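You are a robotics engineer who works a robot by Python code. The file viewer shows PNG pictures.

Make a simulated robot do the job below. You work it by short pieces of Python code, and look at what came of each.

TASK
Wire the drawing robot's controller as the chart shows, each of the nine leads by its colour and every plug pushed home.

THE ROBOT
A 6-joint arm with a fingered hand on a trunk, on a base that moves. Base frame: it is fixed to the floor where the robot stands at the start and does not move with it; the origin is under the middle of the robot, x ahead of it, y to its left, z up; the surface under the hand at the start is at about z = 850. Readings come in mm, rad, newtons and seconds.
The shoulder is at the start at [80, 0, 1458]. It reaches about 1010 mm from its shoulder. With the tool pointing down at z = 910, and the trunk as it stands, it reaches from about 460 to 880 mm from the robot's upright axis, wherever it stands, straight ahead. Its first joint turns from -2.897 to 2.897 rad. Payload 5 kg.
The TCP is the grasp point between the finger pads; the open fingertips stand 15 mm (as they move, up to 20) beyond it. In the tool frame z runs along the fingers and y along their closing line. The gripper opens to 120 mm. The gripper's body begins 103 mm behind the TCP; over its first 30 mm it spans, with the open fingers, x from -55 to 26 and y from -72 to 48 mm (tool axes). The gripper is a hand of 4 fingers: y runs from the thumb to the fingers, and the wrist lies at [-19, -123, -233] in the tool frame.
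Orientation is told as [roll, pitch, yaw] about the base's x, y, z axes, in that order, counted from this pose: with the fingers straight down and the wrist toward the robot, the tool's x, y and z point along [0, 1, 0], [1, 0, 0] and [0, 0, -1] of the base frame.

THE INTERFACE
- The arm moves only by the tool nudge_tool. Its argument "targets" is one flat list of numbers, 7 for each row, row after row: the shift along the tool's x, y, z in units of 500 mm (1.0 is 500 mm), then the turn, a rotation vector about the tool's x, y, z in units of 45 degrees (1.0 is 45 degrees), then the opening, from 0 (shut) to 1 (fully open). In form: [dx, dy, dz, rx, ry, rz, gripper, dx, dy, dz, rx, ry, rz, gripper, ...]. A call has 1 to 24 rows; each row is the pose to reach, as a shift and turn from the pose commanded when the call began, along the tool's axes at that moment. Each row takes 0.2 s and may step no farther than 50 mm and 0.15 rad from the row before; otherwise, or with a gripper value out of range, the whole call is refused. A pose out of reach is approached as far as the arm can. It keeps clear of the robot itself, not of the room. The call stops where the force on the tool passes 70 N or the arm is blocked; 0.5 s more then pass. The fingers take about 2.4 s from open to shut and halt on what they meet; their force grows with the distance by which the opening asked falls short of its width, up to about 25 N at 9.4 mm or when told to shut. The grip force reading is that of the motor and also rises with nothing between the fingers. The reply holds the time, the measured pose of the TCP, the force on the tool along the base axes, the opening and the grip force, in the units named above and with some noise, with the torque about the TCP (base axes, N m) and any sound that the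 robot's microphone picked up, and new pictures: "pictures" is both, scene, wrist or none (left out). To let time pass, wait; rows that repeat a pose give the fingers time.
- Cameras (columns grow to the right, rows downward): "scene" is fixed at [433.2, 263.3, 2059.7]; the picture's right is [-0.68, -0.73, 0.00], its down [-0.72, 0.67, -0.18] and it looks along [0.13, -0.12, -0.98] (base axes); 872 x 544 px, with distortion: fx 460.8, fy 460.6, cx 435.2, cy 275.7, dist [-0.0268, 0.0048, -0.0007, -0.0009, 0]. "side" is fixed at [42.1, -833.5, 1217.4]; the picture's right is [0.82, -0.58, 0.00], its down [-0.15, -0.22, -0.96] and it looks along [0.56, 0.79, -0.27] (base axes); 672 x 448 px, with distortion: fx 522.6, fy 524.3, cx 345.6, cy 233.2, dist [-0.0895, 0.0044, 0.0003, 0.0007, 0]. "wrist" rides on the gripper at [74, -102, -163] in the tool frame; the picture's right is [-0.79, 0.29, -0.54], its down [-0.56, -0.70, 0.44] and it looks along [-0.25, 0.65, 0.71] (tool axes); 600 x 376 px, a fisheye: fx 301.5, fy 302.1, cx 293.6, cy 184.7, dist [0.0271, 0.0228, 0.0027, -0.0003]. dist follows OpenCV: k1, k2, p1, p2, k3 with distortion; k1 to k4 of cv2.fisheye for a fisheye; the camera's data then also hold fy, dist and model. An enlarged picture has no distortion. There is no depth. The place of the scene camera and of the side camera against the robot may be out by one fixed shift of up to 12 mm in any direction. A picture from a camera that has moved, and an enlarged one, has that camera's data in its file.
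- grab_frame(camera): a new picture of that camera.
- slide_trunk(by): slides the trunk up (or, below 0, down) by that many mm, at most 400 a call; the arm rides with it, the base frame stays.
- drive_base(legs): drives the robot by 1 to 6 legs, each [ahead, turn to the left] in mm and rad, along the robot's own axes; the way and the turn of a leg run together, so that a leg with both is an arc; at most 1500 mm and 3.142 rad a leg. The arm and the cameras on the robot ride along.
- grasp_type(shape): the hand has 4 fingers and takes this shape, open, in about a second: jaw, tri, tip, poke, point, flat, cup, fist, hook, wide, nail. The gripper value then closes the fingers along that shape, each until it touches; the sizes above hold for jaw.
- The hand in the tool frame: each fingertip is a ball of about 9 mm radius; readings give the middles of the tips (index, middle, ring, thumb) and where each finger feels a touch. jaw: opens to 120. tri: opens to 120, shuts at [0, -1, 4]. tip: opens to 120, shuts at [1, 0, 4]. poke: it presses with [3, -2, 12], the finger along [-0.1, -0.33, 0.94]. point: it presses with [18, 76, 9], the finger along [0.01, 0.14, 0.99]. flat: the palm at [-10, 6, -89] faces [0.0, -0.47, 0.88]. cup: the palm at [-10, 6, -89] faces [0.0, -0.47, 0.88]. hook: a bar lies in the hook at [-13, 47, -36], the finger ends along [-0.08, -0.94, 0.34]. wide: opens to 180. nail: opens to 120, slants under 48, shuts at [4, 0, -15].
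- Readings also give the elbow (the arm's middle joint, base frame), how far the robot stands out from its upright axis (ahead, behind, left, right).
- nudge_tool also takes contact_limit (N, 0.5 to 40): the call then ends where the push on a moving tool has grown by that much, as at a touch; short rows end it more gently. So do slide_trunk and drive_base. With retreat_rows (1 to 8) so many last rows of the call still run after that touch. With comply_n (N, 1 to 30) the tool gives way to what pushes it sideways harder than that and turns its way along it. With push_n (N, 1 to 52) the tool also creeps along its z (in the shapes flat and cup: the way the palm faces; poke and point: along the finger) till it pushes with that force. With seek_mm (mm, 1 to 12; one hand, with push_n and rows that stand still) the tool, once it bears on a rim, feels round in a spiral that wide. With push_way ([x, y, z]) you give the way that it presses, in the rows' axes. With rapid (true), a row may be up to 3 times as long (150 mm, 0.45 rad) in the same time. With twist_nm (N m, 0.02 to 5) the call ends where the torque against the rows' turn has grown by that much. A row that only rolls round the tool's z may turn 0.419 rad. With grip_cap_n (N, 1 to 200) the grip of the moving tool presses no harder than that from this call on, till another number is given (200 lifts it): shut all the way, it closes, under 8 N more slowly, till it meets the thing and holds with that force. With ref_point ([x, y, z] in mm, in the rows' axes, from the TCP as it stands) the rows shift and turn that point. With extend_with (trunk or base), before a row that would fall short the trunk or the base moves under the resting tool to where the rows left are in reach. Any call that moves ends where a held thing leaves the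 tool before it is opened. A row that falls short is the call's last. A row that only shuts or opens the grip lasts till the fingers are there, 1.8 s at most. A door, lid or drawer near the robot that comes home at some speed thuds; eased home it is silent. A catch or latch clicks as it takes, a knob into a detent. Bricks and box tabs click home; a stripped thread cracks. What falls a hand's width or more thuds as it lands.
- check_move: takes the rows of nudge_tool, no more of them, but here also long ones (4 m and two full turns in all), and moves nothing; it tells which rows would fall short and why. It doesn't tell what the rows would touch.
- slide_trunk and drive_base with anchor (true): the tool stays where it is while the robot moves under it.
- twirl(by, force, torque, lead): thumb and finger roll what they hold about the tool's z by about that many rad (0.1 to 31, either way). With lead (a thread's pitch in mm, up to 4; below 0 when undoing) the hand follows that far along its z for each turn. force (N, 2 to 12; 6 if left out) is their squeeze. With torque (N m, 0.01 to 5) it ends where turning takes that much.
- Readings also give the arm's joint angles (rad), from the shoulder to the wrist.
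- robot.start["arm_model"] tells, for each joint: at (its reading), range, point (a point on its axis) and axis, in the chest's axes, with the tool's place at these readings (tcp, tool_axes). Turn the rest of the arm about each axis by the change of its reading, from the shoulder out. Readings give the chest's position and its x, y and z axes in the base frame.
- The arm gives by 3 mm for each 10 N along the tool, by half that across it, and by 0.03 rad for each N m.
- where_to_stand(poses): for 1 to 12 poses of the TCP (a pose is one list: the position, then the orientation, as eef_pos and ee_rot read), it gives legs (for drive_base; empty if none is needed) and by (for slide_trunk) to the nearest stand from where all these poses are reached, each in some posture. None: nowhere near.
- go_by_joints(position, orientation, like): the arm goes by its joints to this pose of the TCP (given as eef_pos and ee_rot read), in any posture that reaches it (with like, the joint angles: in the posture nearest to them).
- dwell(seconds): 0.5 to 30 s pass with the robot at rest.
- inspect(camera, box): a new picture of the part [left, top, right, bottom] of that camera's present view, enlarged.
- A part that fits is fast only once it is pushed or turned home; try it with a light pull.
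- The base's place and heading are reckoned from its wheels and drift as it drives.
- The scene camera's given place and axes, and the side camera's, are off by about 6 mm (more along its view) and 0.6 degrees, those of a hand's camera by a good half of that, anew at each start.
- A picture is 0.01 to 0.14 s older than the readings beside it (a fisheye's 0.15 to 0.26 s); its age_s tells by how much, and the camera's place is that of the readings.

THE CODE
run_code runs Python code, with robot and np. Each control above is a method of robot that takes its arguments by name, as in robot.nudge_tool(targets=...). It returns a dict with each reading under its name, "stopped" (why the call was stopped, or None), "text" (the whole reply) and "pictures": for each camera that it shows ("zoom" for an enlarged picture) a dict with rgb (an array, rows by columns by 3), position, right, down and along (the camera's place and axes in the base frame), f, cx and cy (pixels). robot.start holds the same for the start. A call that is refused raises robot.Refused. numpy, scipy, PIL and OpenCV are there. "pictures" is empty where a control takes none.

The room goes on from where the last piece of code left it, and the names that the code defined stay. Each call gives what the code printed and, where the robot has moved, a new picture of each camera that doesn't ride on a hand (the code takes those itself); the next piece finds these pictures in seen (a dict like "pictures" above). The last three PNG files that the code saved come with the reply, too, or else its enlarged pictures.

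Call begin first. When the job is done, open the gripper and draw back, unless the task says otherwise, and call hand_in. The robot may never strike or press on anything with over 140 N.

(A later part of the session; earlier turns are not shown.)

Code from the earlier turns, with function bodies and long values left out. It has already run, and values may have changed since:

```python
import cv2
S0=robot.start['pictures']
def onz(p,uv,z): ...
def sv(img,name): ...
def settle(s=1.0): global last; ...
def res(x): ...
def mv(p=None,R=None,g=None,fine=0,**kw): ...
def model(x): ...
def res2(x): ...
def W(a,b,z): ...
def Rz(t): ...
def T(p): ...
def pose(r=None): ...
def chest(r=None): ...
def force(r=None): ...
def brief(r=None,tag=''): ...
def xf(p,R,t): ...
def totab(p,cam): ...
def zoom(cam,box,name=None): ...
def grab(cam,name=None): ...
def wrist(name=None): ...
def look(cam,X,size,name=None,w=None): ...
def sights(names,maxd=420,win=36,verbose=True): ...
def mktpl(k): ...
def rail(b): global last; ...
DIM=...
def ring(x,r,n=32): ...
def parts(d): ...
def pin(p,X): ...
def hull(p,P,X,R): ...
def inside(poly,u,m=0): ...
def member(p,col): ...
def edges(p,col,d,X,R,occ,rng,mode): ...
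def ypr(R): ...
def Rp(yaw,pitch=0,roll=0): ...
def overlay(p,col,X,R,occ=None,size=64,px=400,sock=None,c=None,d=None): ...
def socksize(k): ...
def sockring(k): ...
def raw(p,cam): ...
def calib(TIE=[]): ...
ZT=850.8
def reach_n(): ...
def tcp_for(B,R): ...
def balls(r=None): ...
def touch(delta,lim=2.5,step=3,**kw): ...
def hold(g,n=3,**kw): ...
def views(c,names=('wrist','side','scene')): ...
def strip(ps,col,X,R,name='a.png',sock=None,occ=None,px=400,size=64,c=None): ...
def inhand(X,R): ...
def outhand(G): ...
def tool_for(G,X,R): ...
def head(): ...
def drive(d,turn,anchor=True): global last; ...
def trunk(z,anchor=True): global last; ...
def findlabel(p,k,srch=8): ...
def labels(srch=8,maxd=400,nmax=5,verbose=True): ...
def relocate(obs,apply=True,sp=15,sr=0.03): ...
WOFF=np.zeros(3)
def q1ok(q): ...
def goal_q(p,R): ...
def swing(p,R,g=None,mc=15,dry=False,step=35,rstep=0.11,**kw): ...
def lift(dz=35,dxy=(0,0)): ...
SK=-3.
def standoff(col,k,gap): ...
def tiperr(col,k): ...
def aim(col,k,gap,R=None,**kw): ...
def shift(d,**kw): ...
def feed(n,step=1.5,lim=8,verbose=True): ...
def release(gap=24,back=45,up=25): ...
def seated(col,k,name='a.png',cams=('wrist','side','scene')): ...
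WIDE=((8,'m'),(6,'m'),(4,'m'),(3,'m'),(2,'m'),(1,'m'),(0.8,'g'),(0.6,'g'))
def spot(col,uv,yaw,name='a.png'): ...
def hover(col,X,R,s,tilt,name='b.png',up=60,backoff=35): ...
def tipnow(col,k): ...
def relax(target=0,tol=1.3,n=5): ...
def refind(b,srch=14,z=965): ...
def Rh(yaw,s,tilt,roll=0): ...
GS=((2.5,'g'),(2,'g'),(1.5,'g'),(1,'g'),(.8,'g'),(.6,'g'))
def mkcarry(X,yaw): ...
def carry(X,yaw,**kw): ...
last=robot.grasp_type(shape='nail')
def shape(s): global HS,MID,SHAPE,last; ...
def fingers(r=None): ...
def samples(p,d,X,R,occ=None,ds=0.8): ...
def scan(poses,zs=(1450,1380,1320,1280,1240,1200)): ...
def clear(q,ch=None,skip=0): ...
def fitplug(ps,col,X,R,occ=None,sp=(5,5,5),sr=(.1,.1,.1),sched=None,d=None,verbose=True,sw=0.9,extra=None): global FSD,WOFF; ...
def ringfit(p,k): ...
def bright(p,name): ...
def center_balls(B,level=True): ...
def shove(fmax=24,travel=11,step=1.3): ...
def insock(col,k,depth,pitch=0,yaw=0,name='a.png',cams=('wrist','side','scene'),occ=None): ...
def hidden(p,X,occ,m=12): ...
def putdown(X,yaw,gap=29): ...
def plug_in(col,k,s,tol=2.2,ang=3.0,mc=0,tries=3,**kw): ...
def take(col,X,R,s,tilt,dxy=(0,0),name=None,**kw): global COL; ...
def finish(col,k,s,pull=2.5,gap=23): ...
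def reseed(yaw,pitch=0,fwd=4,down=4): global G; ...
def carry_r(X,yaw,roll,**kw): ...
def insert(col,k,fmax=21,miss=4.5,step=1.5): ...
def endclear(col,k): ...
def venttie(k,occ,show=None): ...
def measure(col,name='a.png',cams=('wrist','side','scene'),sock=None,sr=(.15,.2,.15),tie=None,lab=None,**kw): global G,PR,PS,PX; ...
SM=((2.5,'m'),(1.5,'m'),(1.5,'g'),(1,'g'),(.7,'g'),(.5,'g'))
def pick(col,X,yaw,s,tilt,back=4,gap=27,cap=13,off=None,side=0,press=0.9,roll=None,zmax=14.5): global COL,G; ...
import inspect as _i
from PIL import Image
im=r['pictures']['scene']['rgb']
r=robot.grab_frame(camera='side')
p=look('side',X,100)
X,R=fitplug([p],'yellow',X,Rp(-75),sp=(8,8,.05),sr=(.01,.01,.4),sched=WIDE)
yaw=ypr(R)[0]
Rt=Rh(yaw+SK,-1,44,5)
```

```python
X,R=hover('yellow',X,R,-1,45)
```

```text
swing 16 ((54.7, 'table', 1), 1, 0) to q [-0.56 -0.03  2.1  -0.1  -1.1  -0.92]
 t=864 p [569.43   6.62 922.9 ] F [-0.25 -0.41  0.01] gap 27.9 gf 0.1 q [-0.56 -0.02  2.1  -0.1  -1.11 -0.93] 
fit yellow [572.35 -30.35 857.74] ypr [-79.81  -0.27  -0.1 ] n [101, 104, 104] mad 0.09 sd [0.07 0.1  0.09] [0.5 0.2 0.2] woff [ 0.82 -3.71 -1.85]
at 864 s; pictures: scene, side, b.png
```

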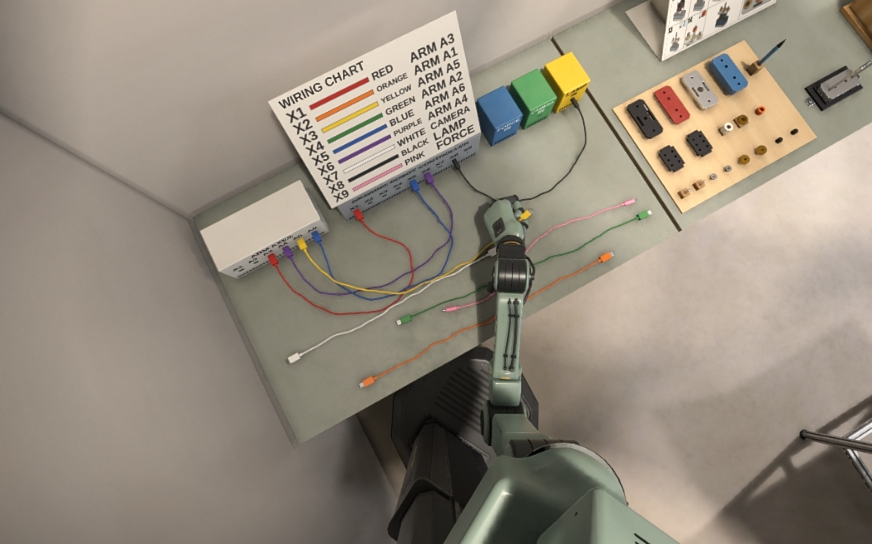

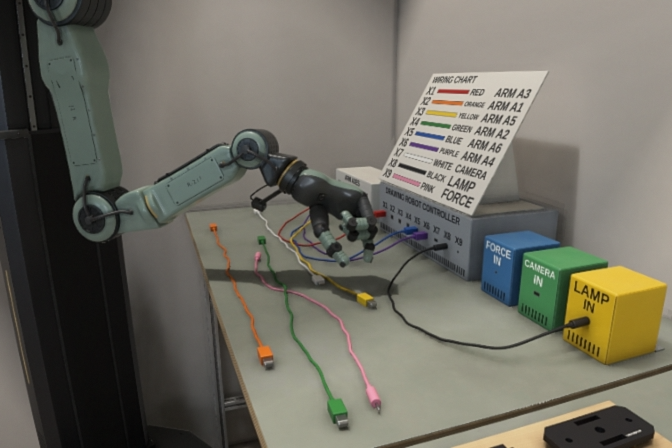

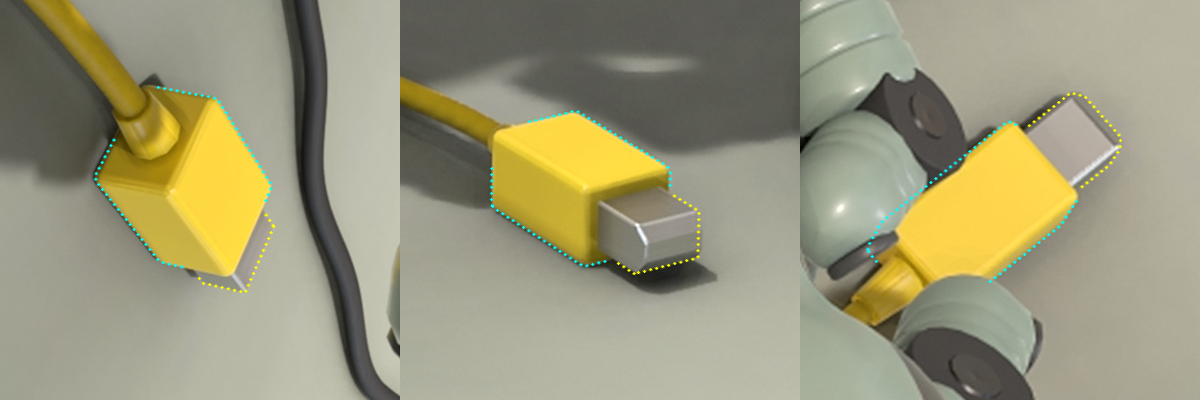

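```python
pick('yellow',X,ypr(R)[0],-1,44,back=3.5,gap=26);measure('yellow');
```

```text
>> stopped in row 7: the force on the tool changed by as much as was asked; the commanded pose now lies on the row's line, as far along as the tool got
down [594.95 -28.93 865.26] [549.09 -32.88 863.32] want [572.56 -30.61] [ 0.05 -0.63  3.04] [None, None, None, [3.6, -27.9, 14.5]]
shut [587.27 -28.05 859.86] [556.01 -32.16 859.81] gap 16.9 5.7 [ 0.02 -0.38  0.68]
fit yellow [572.63 -29.85 857.84] ypr [-78.2   -0.14  -1.5 ] n [51, 87, 29] mad 0.05 sd [0.18 0.13 0.11] [0.7 0.3 0.5] woff [-0.57 -1.11  0.04] 
  moved in hand [-4.24  0.21  0.1 ] [-1.5   0.12  1.62]  pinch at [ 0.04 -1.07  1.97]
at 874 s; pictures: scene, side, a.png
```

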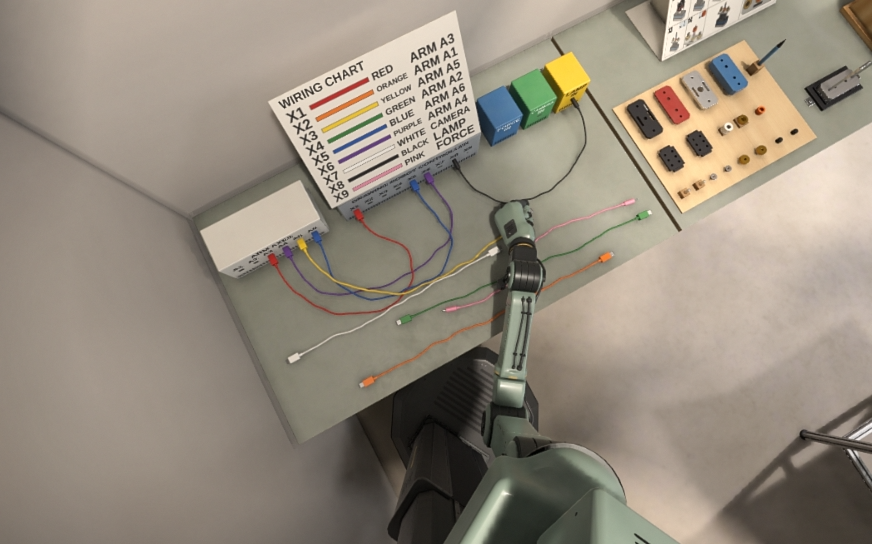

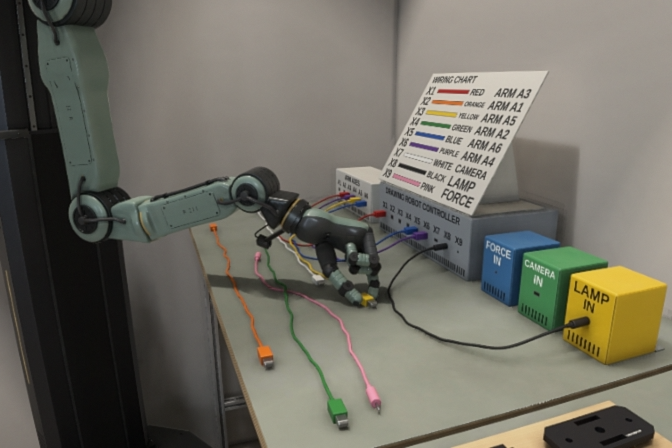

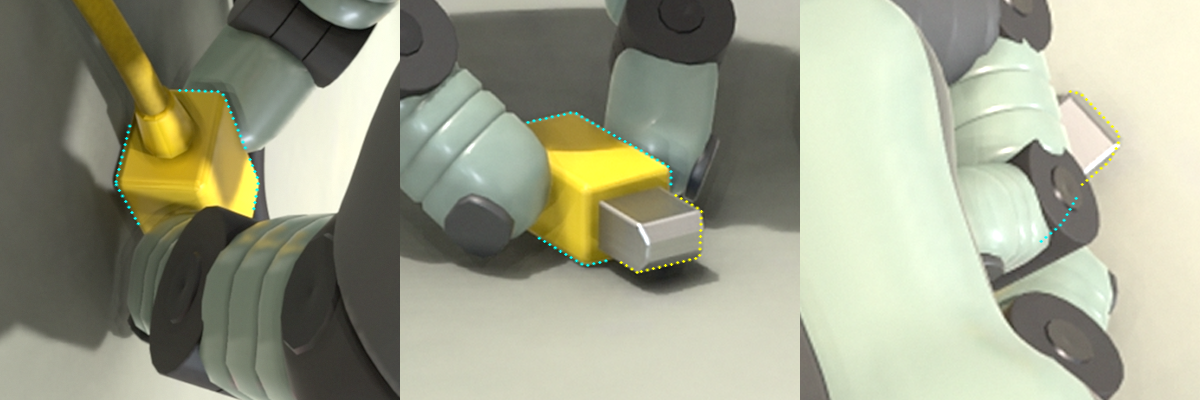

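```python
lift(40);assert last['finger_gap']>3
hold(0,4,grip_cap_n=25);measure('yellow');endclear('yellow','X3')
```

```text
t=876 p [573.27 -27.56 904.9 ] F [ 0.21  0.12 -0.34] gap 17.0 gf 5.9 q [-0.45 -0.02  2.01  0.04 -0.97 -0.98] 
fit yellow [573.28 -28.96 898.29] ypr [-79.3    0.27  -3.31] n [49, 78, 24] mad 0.06 sd [0.22 0.15 0.12] [0.7 0.3 0.6] woff [-0.99 -1.64  0.1 ] 
  moved in hand [-0.12  1.1  -1.21] [-1.66 -0.55 -1.02]  pinch at [ 0.77 -1.64  3.12]
at full depth [-0.75  0.38  1.47  0.95 -1.36 -2.  ] 0.0 (-4.1, 'ctl', 1) (32.8, 'chart', 10)
at 877 s; pictures: scene, side, a.png
```

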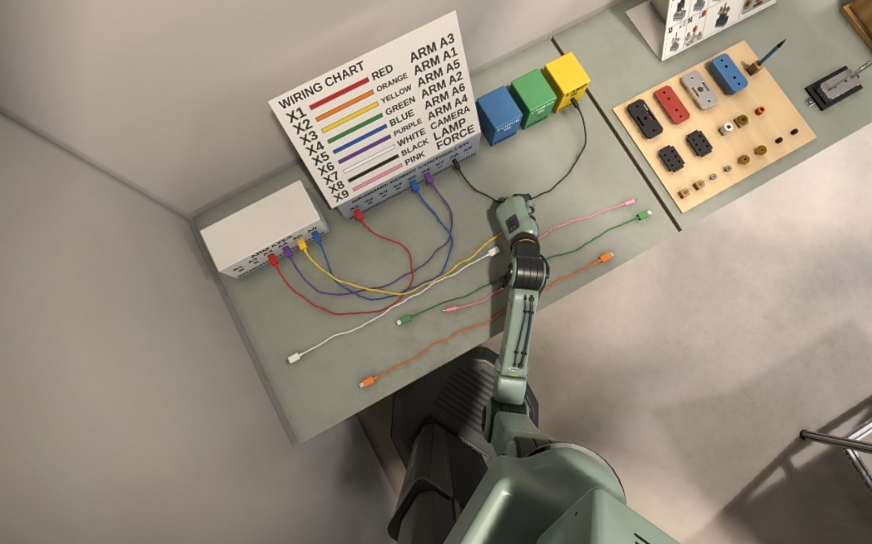

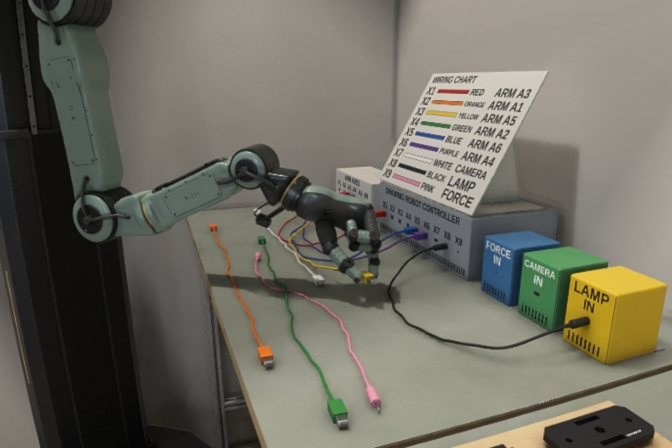

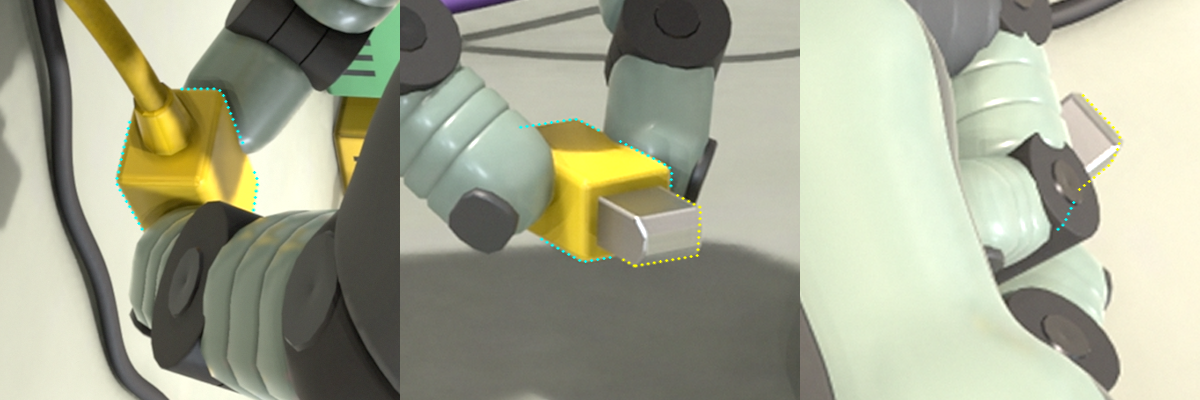

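```python
off=WOFF.copy()
putdown((572.5,-30),-79.5,gap=27)
settle(.6)
ps=views(W(572.5,-30,858));occ=fingers();X,R=fitplug(ps,'yellow',W(572.5,-30,857.8),Rp(-79.5),occ,sp=(4,4,.5),sr=(.05,.05,.2),sw=2.0,sched=WIDE);strip(ps,'yellow',X,R,'b.png',occ=occ)
print(off,WOFF)
```

```text
>> stopped in row 8: the force on the tool changed by as much as was asked; the commanded pose now lies on the row's line, as far along as the tool got
 t=880 p [574.4  -28.29 864.8 ] F [-0.12  0.07  1.  ] gap 14.5 gf 15.3 q [-0.43 -0.06  1.91  0.1  -0.79 -1.  ] STOP: stopped in row 8: the force on the tool changed by as much as was asked; the commanded pose now lies on the row's line, as far along as the tool got
fit yellow [574.45 -30.14 857.82] ypr [-77.64   0.04  -0.77] n [103, 107, 0] mad 0.04 sd [0.38 0.87 0.4 ] [0.6 0.2 0.2] woff [ 0.76 -1.95 -1.8 ] 
[-0.99 -1.64  0.1 ] [ 0.76 -1.95 -1.8 ]
at 885 s; pictures: scene, side, b.png
```

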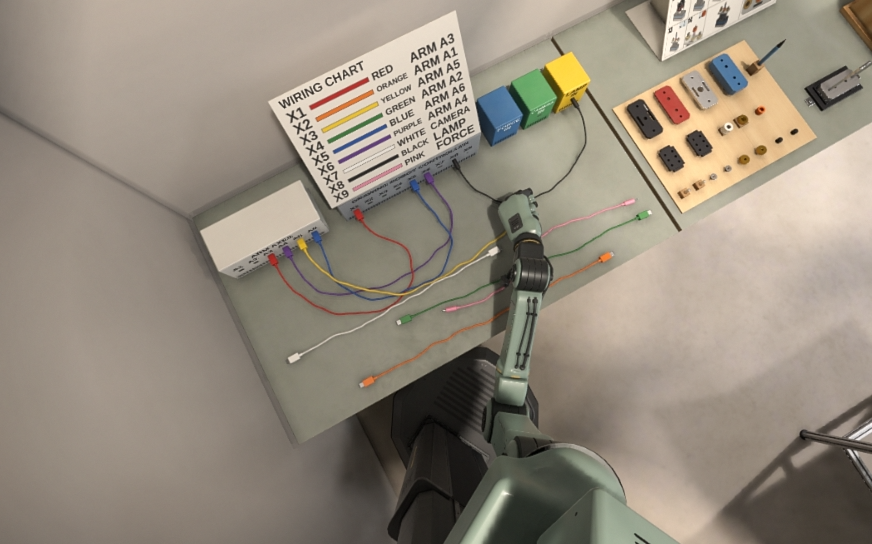

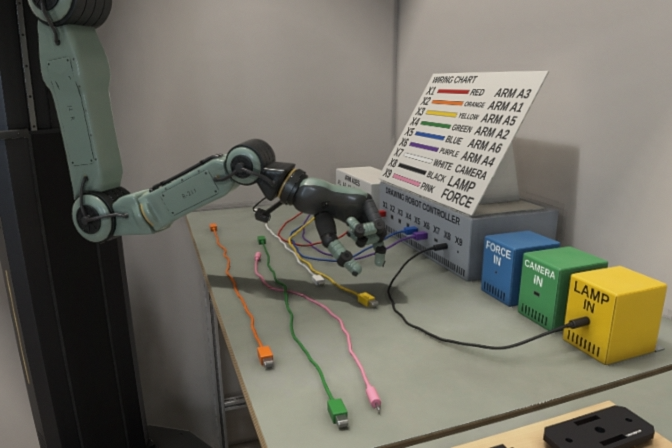

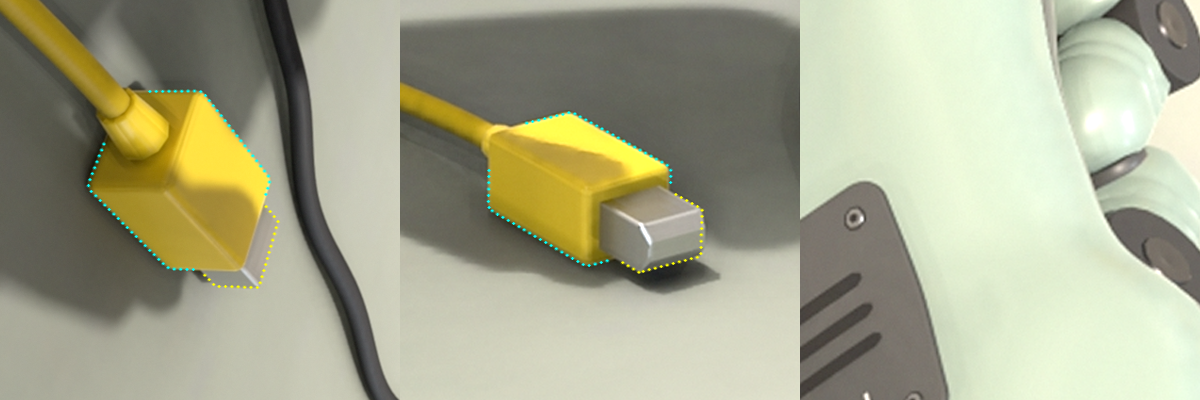

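```python
pick('yellow',X,ypr(R)[0],-1,44,back=5.5,gap=26,off=np.array([-0.3,-1.3,0]));measure('yellow',name=None)
lift(40);assert last['finger_gap']>3
hold(0,4,grip_cap_n=25);measure('yellow');endclear('yellow','X3')
```

```text
>> stopped in row 7: the force on the tool changed by as much as was asked; the commanded pose now lies on the row's line, as far along as the tool got
down [595.24 -22.84 862.78] [551.12 -29.   862.63] want [572.97 -26.07] [ 0.65 -1.    2.56] [None, None, None, [3.8, -27.0, 15.1]]
shut [586.52 -23.82 860.98] [555.82 -29.   862.44] gap 13.1 6.1 [-0.24  0.11  1.41]
fit yellow [573.48 -29.77 857.76] ypr [-76.19   0.11  -1.68] n [50, 89, 41] mad 0.07 sd [0.17 0.13 0.1 ] [0.7 0.3 0.5] woff [-0.72 -1.09 -0.33] 
  moved in hand [-1.78 -0.29 -0.06] [-1.68 -0.13  1.44]  pinch at [-3.81 -1.56  3.91]
 t=897 p [571.63 -23.03 905.1 ] F [-0.09  0.25  0.53] gap 13.2 gf 5.6 q [-0.44 -0.03  2.02  0.09 -0.97 -1.04] 
fit yellow [572.46 -29.92 897.99] ypr [-77.09   0.11  -2.95] n [46, 85, 41] mad 0.07 sd [0.18 0.13 0.11] [0.6 0.3 0.6] woff [-0.53 -1.4   0.21] 
  moved in hand [0.49 0.16 0.65] [-1.28 -0.08 -0.91]  pinch at [-4.41 -1.4   3.26]
at full depth [-0.75  0.35  1.5   0.95 -1.36 -2.01] 0.0 (1.4, 'ctl', 1) (39.0, 'chart', 10)
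at 898 s; pictures: scene, side, a.png
```

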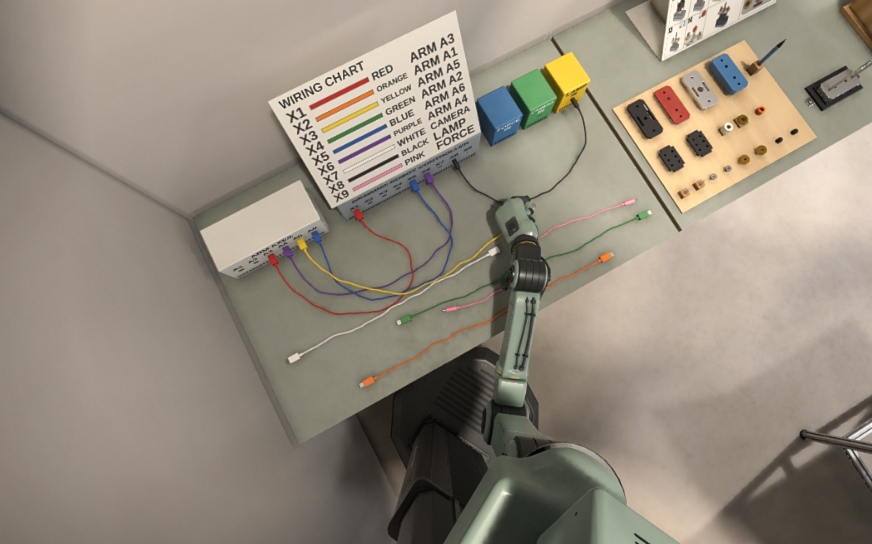

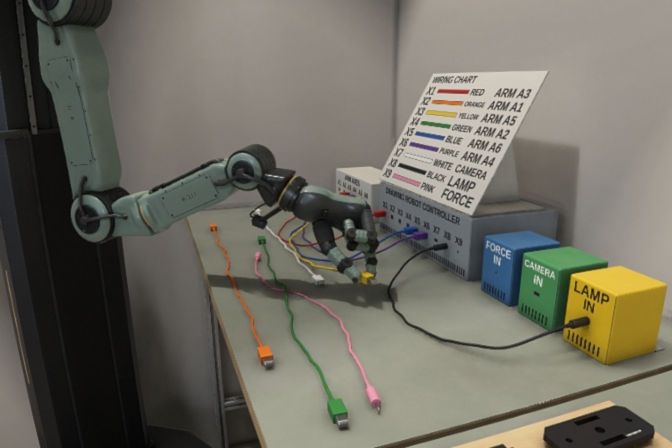

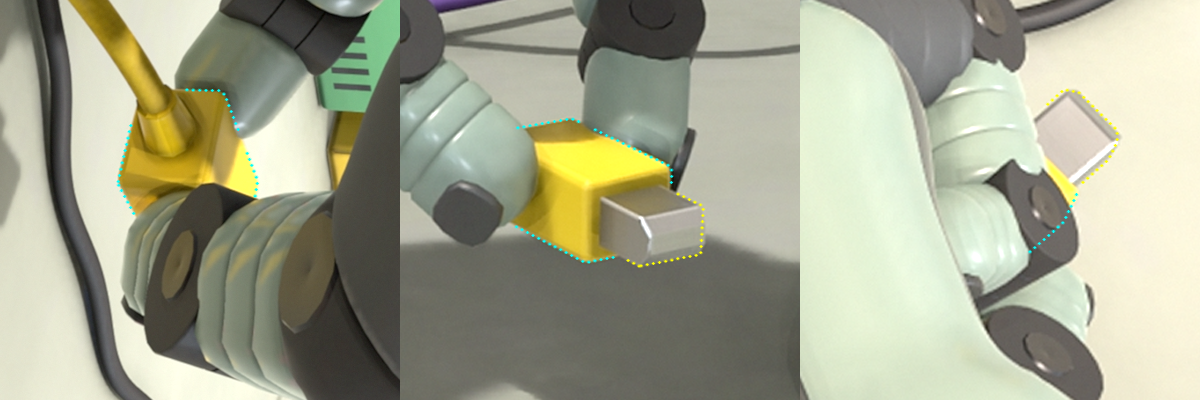

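```python
carry(W(600,40,935),-60);carry(W(650,170,940),-30);carry(W(715,280,935),0)
aim('yellow','X3',14);settle(.6)
measure('yellow',sock='X3',tie='vent',cams=('wrist','side'),sched=((4,'m'),)+SM);brief()
```

```text
t=900 p [595.97  43.73 943.7 ] F [-0.2  -0.78 -0.6 ] gap 12.5 gf 10.8 q [-0.44 -0.04  2.13  0.39 -1.1  -1.29] 
 t=902 p [646.06 175.44 945.8 ] F [-0.29 -0.08  0.  ] gap 12.5 gf 11.3 q [-0.57  0.02  2.08  0.71 -1.29 -1.61] 
 t=904 p [708.38 281.45 945.9 ] F [-0.19 -0.05  0.3 ] gap 12.5 gf 11.5 q [-0.7   0.23  1.8   0.95 -1.49 -1.9 ] 
  face seen off by [ 0.03 -0.69 -0.71] score 0.84
fit yellow [749.47 279.26 898.26] ypr [-0.27  0.46  0.51] n [47, 63] mad 0.08 sd [0.35 0.45 0.18] [0.7 0.3 0.9] woff [ 0.65  0.25 -0.33] 
  moved in hand [-0.32  0.45  0.1 ] [ 0.41 -0.37 -0.26]  pinch at [-4.09 -1.15  3.91]
  TIP-SOCKET [-14.83  -1.07  -2.42] ypr [-0.27  0.46  0.51]
 t=906 p [742.9  279.07 905.2 ] F [0.57 0.38 0.08] gap 12.5 gf 11.0 q [-0.72  0.28  1.6   0.95 -1.39 -2.  ]
at 906 s; pictures: scene, side, a.png
```

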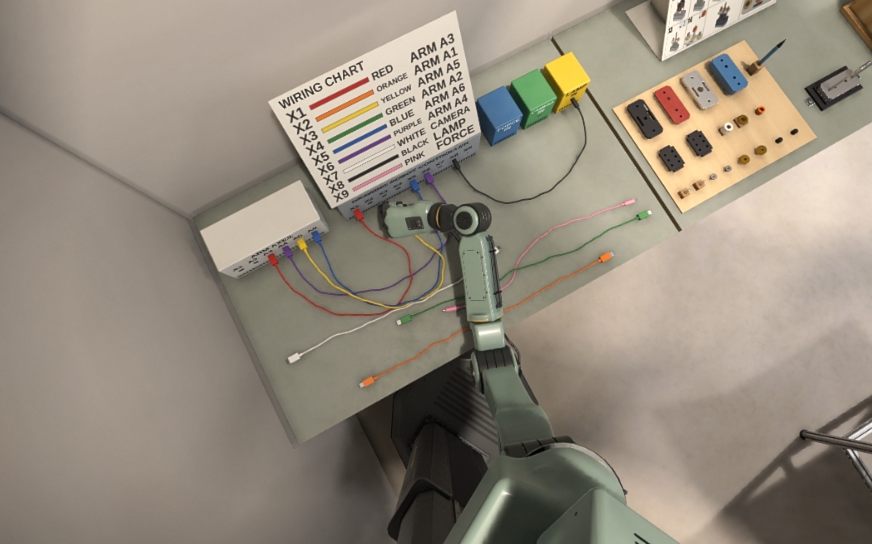

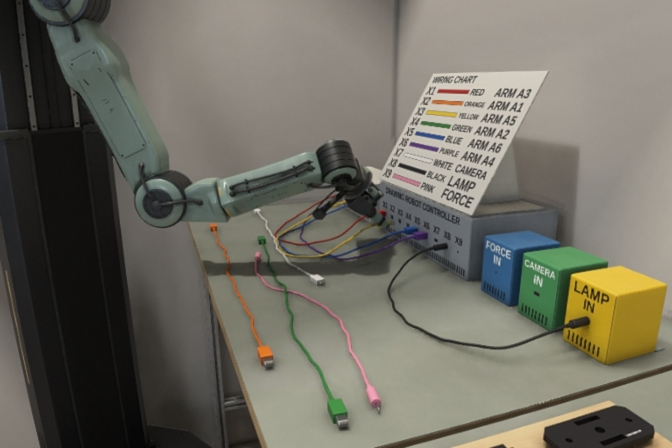

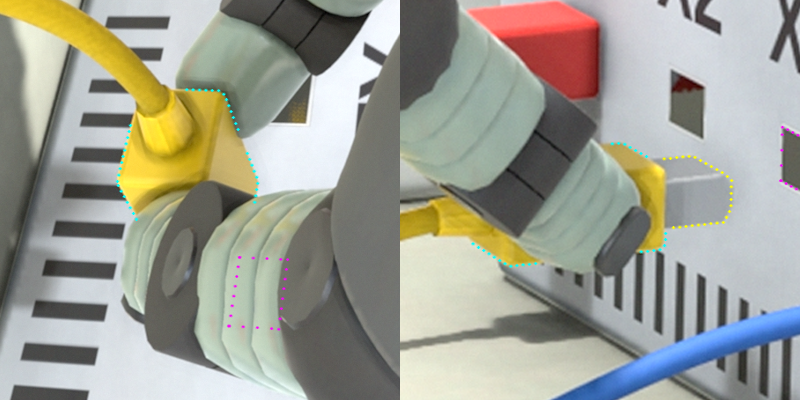

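```python
aim('yellow','X3',6,mc=-3);settle(.6)
measure('yellow',sock='X3',tie='vent',cams=('wrist','side'),sched=((4,'m'),)+SM)
e=tipnow('yellow','X3');a=ypr(PR)
if np.abs(e[1:]).max()<2.2 and np.abs(a).max()<3:
    if insert('yellow','X3'): finish('yellow','X3',-1)
```

```text
face seen off by [ 0.07 -0.07  0.07] score 0.79
fit yellow [757.82 279.72 901.97] ypr [-0.57  0.33  0.08] n [46, 56] mad 0.04 sd [0.37 0.46 0.19] [0.8 0.4 1. ] woff [ 0.38  0.17 -0.36] 
  moved in hand [ 1.02 -0.14 -0.13] [ 0.17 -0.42 -0.6 ]  pinch at [-5.11 -1.68  3.3 ]
  TIP-SOCKET [-6.49 -0.75  1.23] ypr [-0.57  0.33  0.08]
  >> heard: snap
-3.0(-0.5,-0.5)F0,-0,-0 -1.4(0.1,-0.3)F0,-0,-0 0.5(-0.7,-0.4)F-0,0,0 1.5(-0.4,0.3)F0,0,-0 3.3(-0.7,0.4)F-1,-0,1 4.2(0.5,0.1)F-3,-0,0 4.2(0.5,0.1)F-3,0,0 5.5(-0.6,-0.1)F-4,0,1 6.5(-0.1,1.2)F-5,-1,0 8.7(0.2,1.5)F-6,-1,0 8.7(-1.5,1.1)F-9,-1,0 8.3(0.3,-0.2)F-10,-1,1 9.9(0.6,0.2)F-11,-1,1 10.2(0.3,0.2)F-12,0,2 14.0(-1.0,0.0)F-9,0,1
snap [[1.9, 6.5, 5.7], None, None, [-0.2, -9.7, 3.4]]
  after [14.41 -1.09  0.42] [-10.32   0.35   0.17]
   relax 0 [770.88 279.79 908.1 ] [-0.13 -1.13  0.13]
   relax 2.5 [770.85 279.89 907.9 ] [ 2.35  0.09 -0.47]
   relax 0 [769.61 279.86 907.4 ] [-0.47  0.91  0.17]
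 t=929 p [770.32 279.54 908.4 ] F [-0.12  0.15  0.28] gap 23.0 gf 0.0 q [-0.74  0.36  1.51  0.94 -1.38 -2.  ] 
swing 2 ((72.7, 'chart', 1), 1, 0) to q [-0.71  0.24  1.96  0.86 -1.7  -1.85]
fit yellow [777.42 280.45 900.81] ypr [-0.26 -0.87  1.03] n [93, 86, 99] mad 0.06 sd [0.12 0.06 0.07] [0.4 0.2 0.2] woff [ 0.32 -2.08 -2.94] 
  SEAT yellow X3 [ 0.12  0.25 -0.09]
at 932 s; pictures: scene, side, a.png, b.png
```

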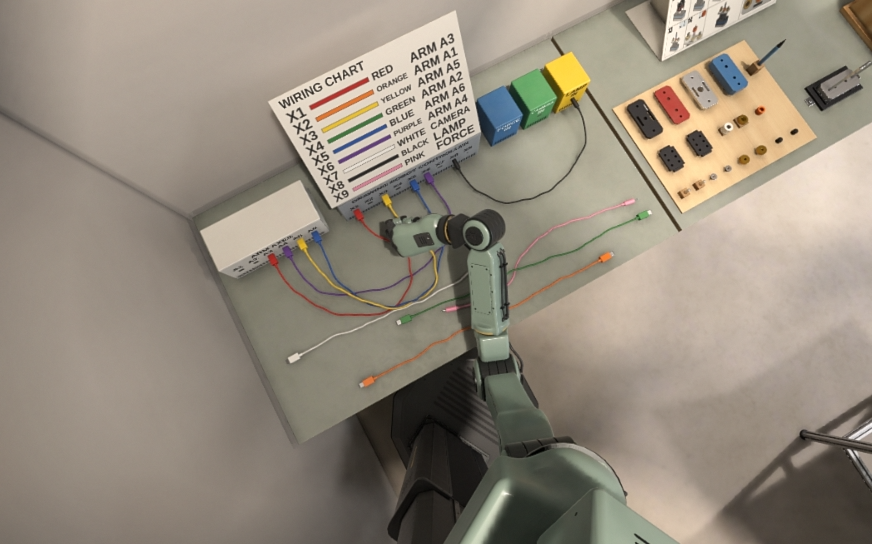

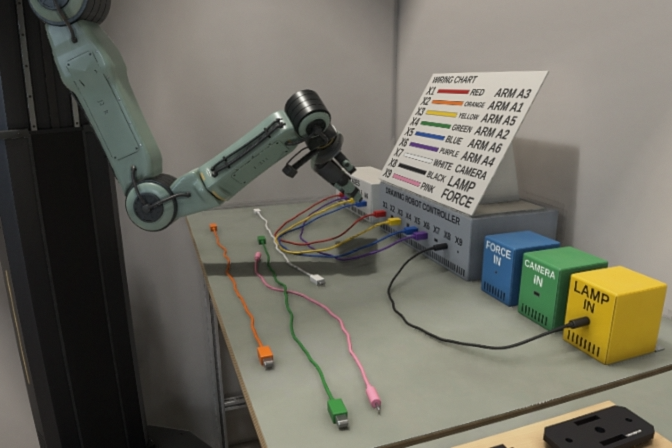

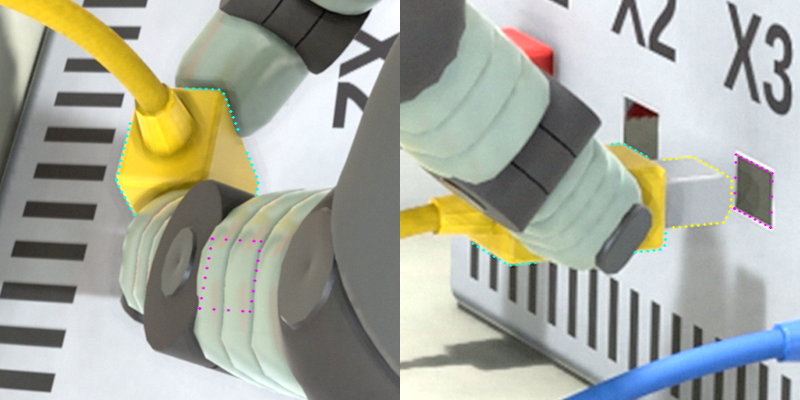

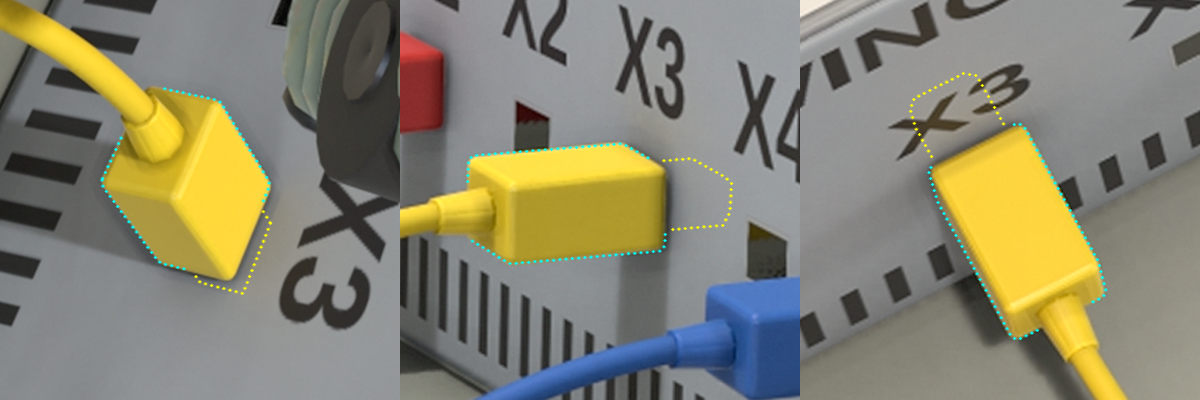

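```python
def P_(a,b,z,yaw,s,tilt,roll=0):
    Rt=Rh(yaw+SK,s,tilt,roll);return tcp_for(W(a,b,z),Rt),Rt
scan([P_(528,96,861,-89,1,36),P_(545,-150,880,-80,1,36),P_(772,-199,905,0,1,36),P_(520,250,861,90,1,36),P_(772,112,905,0,1,36),P_(772,112,905,0,-1,44)],zs=(1380,1320,1280))
X=onz(totab(S0['side'],'side'),(316,280),ZT+5);print(X)
p=look('side',X,100)
X,R=fitplug([p],'white',X,Rp(-80),sp=(8,8,.05),sr=(.01,.01,.4),sched=((6,'g'),(4,'g'))+GS)
sv(np.hstack([overlay(p,'white',X,R),overlay(p,'white',X,R,size=100)]),'a.png')
```

```text
1380 none [-0.57  0.57  1.12 -0.87 -1.86  2.54](32.1, 'table', 8) [-0.42  0.66  1.03 -0.31 -0.87  1.28](31.8, 'small', 5) [-0.4  -0.09  1.98  0.82 -1.57 -0.27](13.1, 'table', 8) [-0.94  0.32  1.59 -0.62 -1.3   1.68](31.7, 'chart', 5) [-0.51  0.53  1.27  0.92 -1.53 -2.26](7.4, 'chart', 7)
1320 none [-0.57  0.59  1.27 -0.92 -1.96  2.4 ](32.1, 'table', 8) [-0.42  0.68  1.17 -0.27 -1.02  1.22](31.8, 'small', 5) [-0.4  -0.05  2.12  0.83 -1.69 -0.13](13.1, 'table', 8) [-0.94  0.37  1.71 -0.6  -1.43  1.58](31.7, 'chart', 5) [-0.51  0.56  1.4   0.92 -1.62 -2.14](7.4, 'chart', 7)
1280 none none [-0.42  0.71  1.24 -0.26 -1.12  1.2 ](31.8, 'small', 5) [-0.4  -0.    2.2   0.85 -1.78 -0.04](13.1, 'table', 8) [-0.94  0.41  1.77 -0.59 -1.51  1.53](-0.3, 'table', 20) [-0.51  0.6   1.46  0.93 -1.68 -2.06](7.4, 'chart', 7)
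[523.45  94.18 855.8 ]
fit white [526.06  94.75 855.8 ] ypr [-80.29   0.04  -0.17] n [73] mad 0.23 sd [0.14 0.34 0.05] [0.5 0.4 0.6] woff [0. 0. 0.]
at 932 s; pictures: a.png
```

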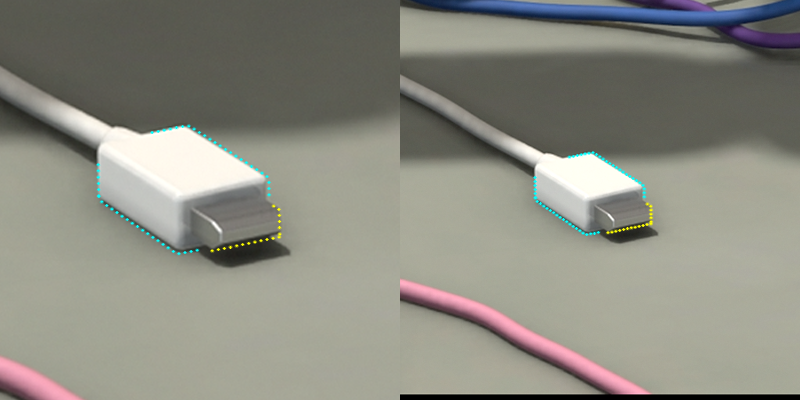

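```python
scan([P_(526,99,861,-80,-1,40,4),P_(545,-150,875,-80,-1,40,4),P_(772,-199,905,0,-1,42,4)],zs=(1380,))
COL='white'
X,R=hover('white',X,R,-1,42)
```

```text
1380 [-0.72 -0.27  2.16 -0.2  -0.94 -0.67](33.4, 'table', 5) [-0.17  0.15  1.76  0.35 -1.01 -1.29](47.4, 'table', 5) none
swing 16 ((52.7, 'table', 1), 1, 0) to q [-0.87 -0.23  2.31 -0.34 -1.21 -0.61]
 t=937 p [520.51 132.52 922.4 ] F [-0.16  0.03  0.01] gap 28.9 gf 0.1 q [-0.87 -0.24  2.32 -0.34 -1.2  -0.61] 
fit white [526.49  95.16 855.74] ypr [-78.49  -2.04   1.11] n [79, 77, 102] mad 0.18 sd [0.08 0.11 0.16] [0.8 0.3 0.3] woff [ 2.65 -5.08 -3.86]
at 937 s; pictures: scene, side, b.png
```

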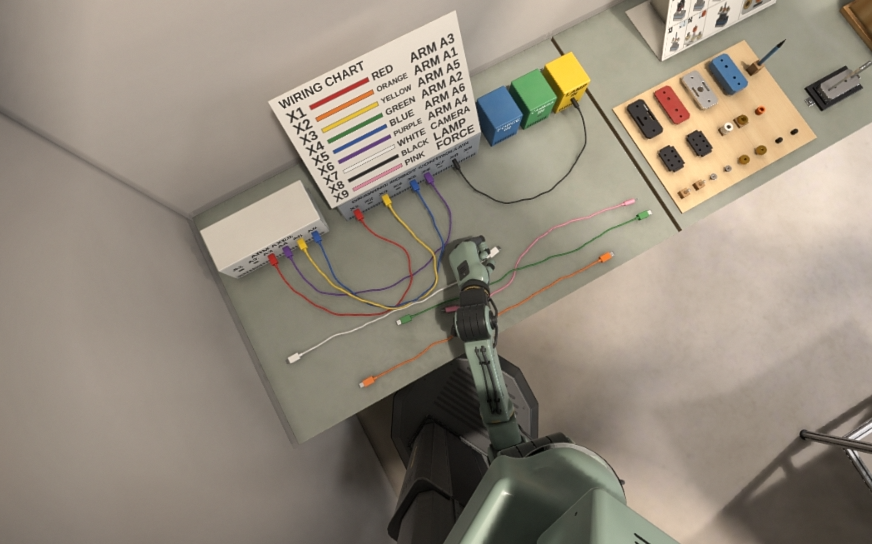

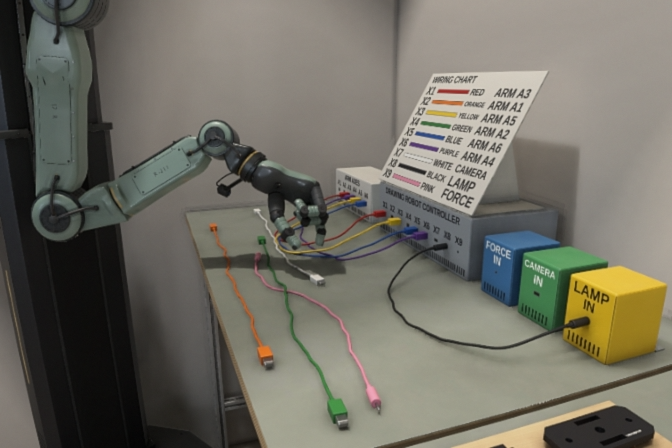

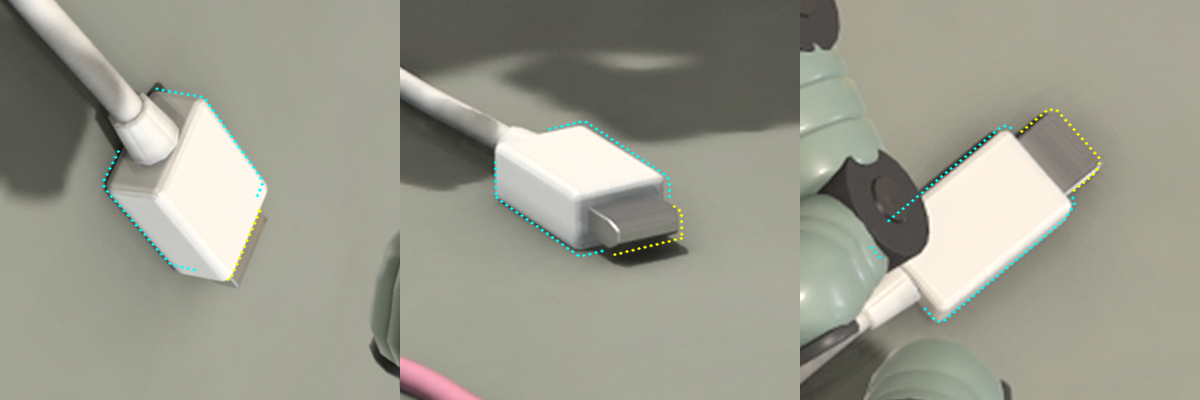

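```python
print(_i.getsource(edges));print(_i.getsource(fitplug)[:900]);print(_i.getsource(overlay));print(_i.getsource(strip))
ps=views(X);PSW=ps
def crop(p,X,size,out=600):
    u=pin(p,np.array([X]))[0];h=size/2*p['f']/np.linalg.norm(X-p['position'])
    M=np.array([[out/2/h,0,out/2-u[0]*out/2/h],[0,out/2/h,out/2-u[1]*out/2/h]])
    return cv2.warpAffine(p['rgb'],M,(out,out),flags=cv2.INTER_CUBIC)
sv(np.hstack([crop(p,X,50) for p in ps]),'a.png')
```

```text
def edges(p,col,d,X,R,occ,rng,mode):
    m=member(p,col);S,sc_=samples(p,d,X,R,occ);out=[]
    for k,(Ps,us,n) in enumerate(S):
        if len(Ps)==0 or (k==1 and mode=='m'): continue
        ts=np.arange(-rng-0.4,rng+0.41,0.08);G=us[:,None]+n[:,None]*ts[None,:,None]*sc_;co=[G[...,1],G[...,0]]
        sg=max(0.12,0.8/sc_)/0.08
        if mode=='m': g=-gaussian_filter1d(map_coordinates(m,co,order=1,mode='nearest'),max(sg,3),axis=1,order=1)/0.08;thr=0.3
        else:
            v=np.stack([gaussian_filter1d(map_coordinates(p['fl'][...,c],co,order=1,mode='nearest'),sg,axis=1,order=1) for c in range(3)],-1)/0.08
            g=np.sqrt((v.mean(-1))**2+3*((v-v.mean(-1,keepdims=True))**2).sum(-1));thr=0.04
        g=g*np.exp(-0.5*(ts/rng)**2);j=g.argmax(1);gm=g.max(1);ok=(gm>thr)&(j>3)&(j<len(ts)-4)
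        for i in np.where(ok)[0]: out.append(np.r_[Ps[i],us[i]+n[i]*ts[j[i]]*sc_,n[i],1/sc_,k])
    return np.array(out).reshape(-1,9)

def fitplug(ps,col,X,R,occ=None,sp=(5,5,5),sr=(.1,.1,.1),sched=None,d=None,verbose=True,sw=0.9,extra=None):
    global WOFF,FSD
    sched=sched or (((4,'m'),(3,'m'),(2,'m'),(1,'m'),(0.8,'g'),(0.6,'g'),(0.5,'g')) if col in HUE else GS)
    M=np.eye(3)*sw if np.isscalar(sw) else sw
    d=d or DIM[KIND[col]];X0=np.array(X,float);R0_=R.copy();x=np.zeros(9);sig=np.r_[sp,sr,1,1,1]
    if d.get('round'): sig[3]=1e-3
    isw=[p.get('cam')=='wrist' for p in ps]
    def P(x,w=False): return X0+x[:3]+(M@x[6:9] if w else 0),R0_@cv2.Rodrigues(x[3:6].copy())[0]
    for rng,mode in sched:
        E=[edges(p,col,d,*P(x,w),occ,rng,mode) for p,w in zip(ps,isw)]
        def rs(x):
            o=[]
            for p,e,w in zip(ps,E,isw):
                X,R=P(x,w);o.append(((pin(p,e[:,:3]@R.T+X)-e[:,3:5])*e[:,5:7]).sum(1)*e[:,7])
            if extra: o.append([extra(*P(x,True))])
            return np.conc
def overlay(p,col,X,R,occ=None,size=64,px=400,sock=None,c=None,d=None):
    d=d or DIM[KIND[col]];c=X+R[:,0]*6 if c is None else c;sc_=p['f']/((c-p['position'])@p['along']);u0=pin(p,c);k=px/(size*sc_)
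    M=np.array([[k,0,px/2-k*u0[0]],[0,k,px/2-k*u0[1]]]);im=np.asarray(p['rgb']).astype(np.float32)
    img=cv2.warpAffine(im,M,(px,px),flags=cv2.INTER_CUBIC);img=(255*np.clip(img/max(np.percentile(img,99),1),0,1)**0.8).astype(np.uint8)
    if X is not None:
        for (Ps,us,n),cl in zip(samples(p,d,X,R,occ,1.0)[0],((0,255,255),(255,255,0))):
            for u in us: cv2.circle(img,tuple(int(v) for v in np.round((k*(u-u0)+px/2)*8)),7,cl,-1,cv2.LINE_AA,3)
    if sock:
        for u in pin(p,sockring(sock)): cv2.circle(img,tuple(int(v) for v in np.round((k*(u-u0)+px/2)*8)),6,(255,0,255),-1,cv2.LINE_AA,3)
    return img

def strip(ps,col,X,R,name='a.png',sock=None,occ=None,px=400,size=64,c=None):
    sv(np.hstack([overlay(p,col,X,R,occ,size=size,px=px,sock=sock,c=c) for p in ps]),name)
at 937 s; pictures: a.png
```

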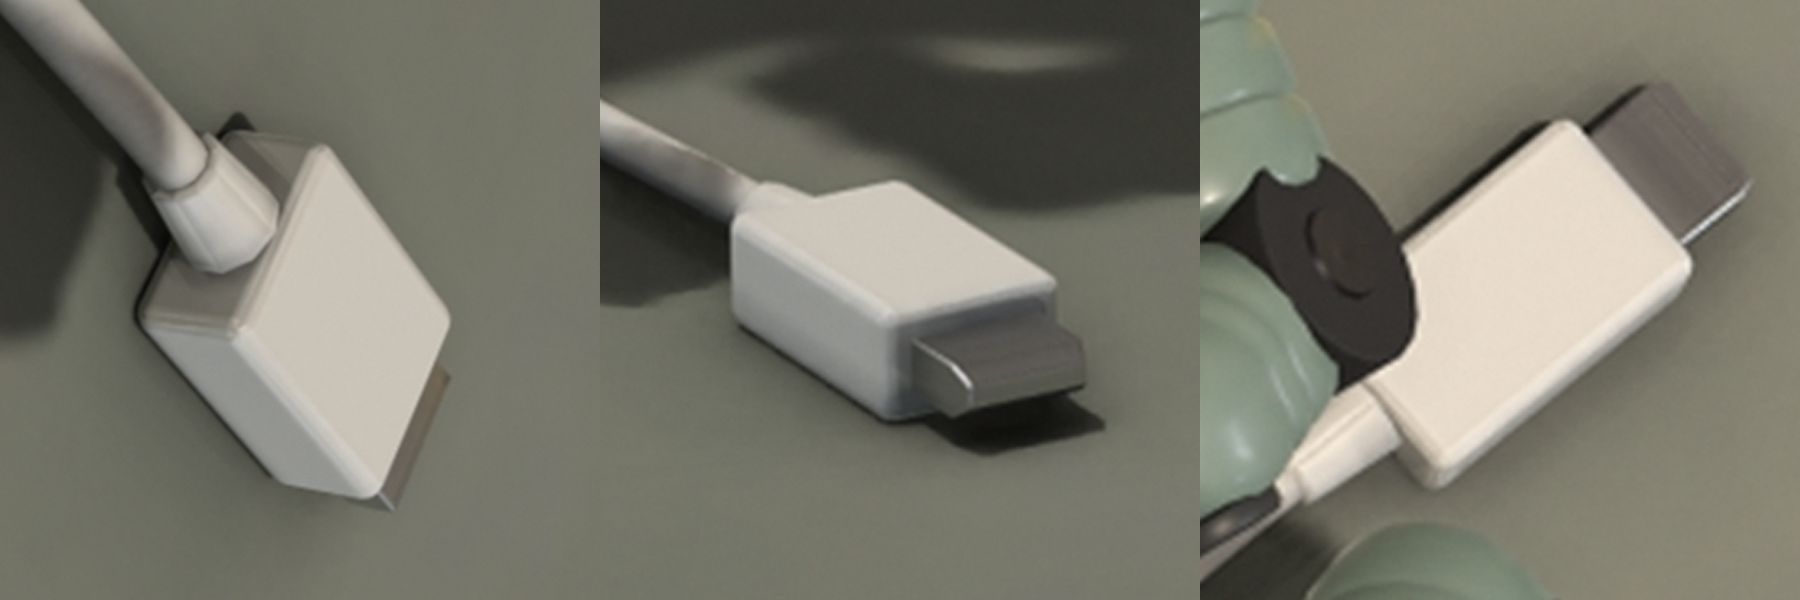

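```python
import copy,io,contextlib
occ=fingers()
def score(d,X0,R0_):
    pp=[dict(p) for p in PSW]
    X_,R_=fitplug(pp,'white',X0,R0_,occ,sp=(2,2,.3),sr=(.005,.005,.1),sw=3.0,d=d,verbose=False,sched=((2,'g'),(1.2,'g'),(.8,'g'),(.6,'g')))
    o=[];n=0
    for p in pp:
        e=edges(p,'white',d,X_,R_,occ,0.8,'g');o.append(((pin(p,e[:,:3]@R_.T+X_)-e[:,3:5])*e[:,5:7]).sum(1)*e[:,7]);n+=sum(len(s[0]) for s in samples(p,d,X_,R_,occ)[0])
    r=np.concatenate(o);return np.exp(-.5*(r/.2)**2).sum()/n,X_,R_,WOFF.copy()
d=dict(DIM['usb']);d.update(W=16,H=10,L=27,nl=9,nw=12,nh=4.4)
for it in range(2):
    for k,vals in dict(H=(9,9.5,10,10.5),W=(15.5,16,16.5,17),L=(26,27,28),nl=(8,8.5,9,9.5,10,10.5),nw=(11.5,12,12.5),nh=(4,4.5,5),ch=(.8,1.3,1.8),r=(.8,1.2,1.6)).items():
        res=[]
        for v in vals:
            dd=dict(d);dd[k]=v;res.append(score(dd,W(526.4,95.2,ZT+dd['H']/2),Rp(-79))[0])
        d[k]=vals[int(np.argmax(res))];print(k,np.round(res,2),d[k])
s,X_,R_,w=score(d,W(526.4,95.2,ZT+d['H']/2),Rp(-79));print(d,s,X_,ypr(R_),w)
DIM['usb']=d
pp=[dict(p) for p in PSW];X,R=fitplug(pp,'white',X_,R_,occ,sp=(2,2,1),sr=(.05,.05,.1),sw=3.0);strip(pp,'white',X,R,'a.png',occ=occ,px=500,size=50)
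```

```text
H [0.47 0.51 0.64 0.65] 10.5
W [0.62 0.65 0.64 0.59] 16
L [0.58 0.65 0.67] 28
nl [0.63 0.69 0.67 0.65 0.63 0.54] 8.5
nw [0.71 0.69 0.64] 11.5
nh [0.69 0.69 0.67] 4
ch [0.69 0.69 0.64] 0.8
r [0.65 0.69 0.66] 1.2
H [0.52 0.62 0.68 0.69] 10.5
W [0.62 0.69 0.73 0.59] 16.5
L [0.67 0.65 0.73] 28
nl [0.66 0.73 0.71 0.71 0.66 0.6 ] 8.5
nw [0.73 0.72 0.59] 11.5
nh [0.73 0.71 0.7 ] 4
ch [0.73 0.67 0.66] 0.8
r [0.64 0.73 0.75] 1.6
{'L': 28, 'W': 16.5, 'H': 10.5, 'nl': 8.5, 'nw': 11.5, 'nh': 4, 'ch': 0.8, 'r': 1.6} 0.7504997617694156 [526.22  95.32 855.88] [-79.14   0.17  -0.04] [-2.    1.41  1.56]
fit white [526.27  95.11 855.73] ypr [-77.98  -2.92   0.06] n [75, 73, 101] mad 0.11 sd [0.07 0.13 0.12] [0.8 0.3 0.3] woff [-1.24  1.1   0.55]
at 937 s; pictures: a.png
```

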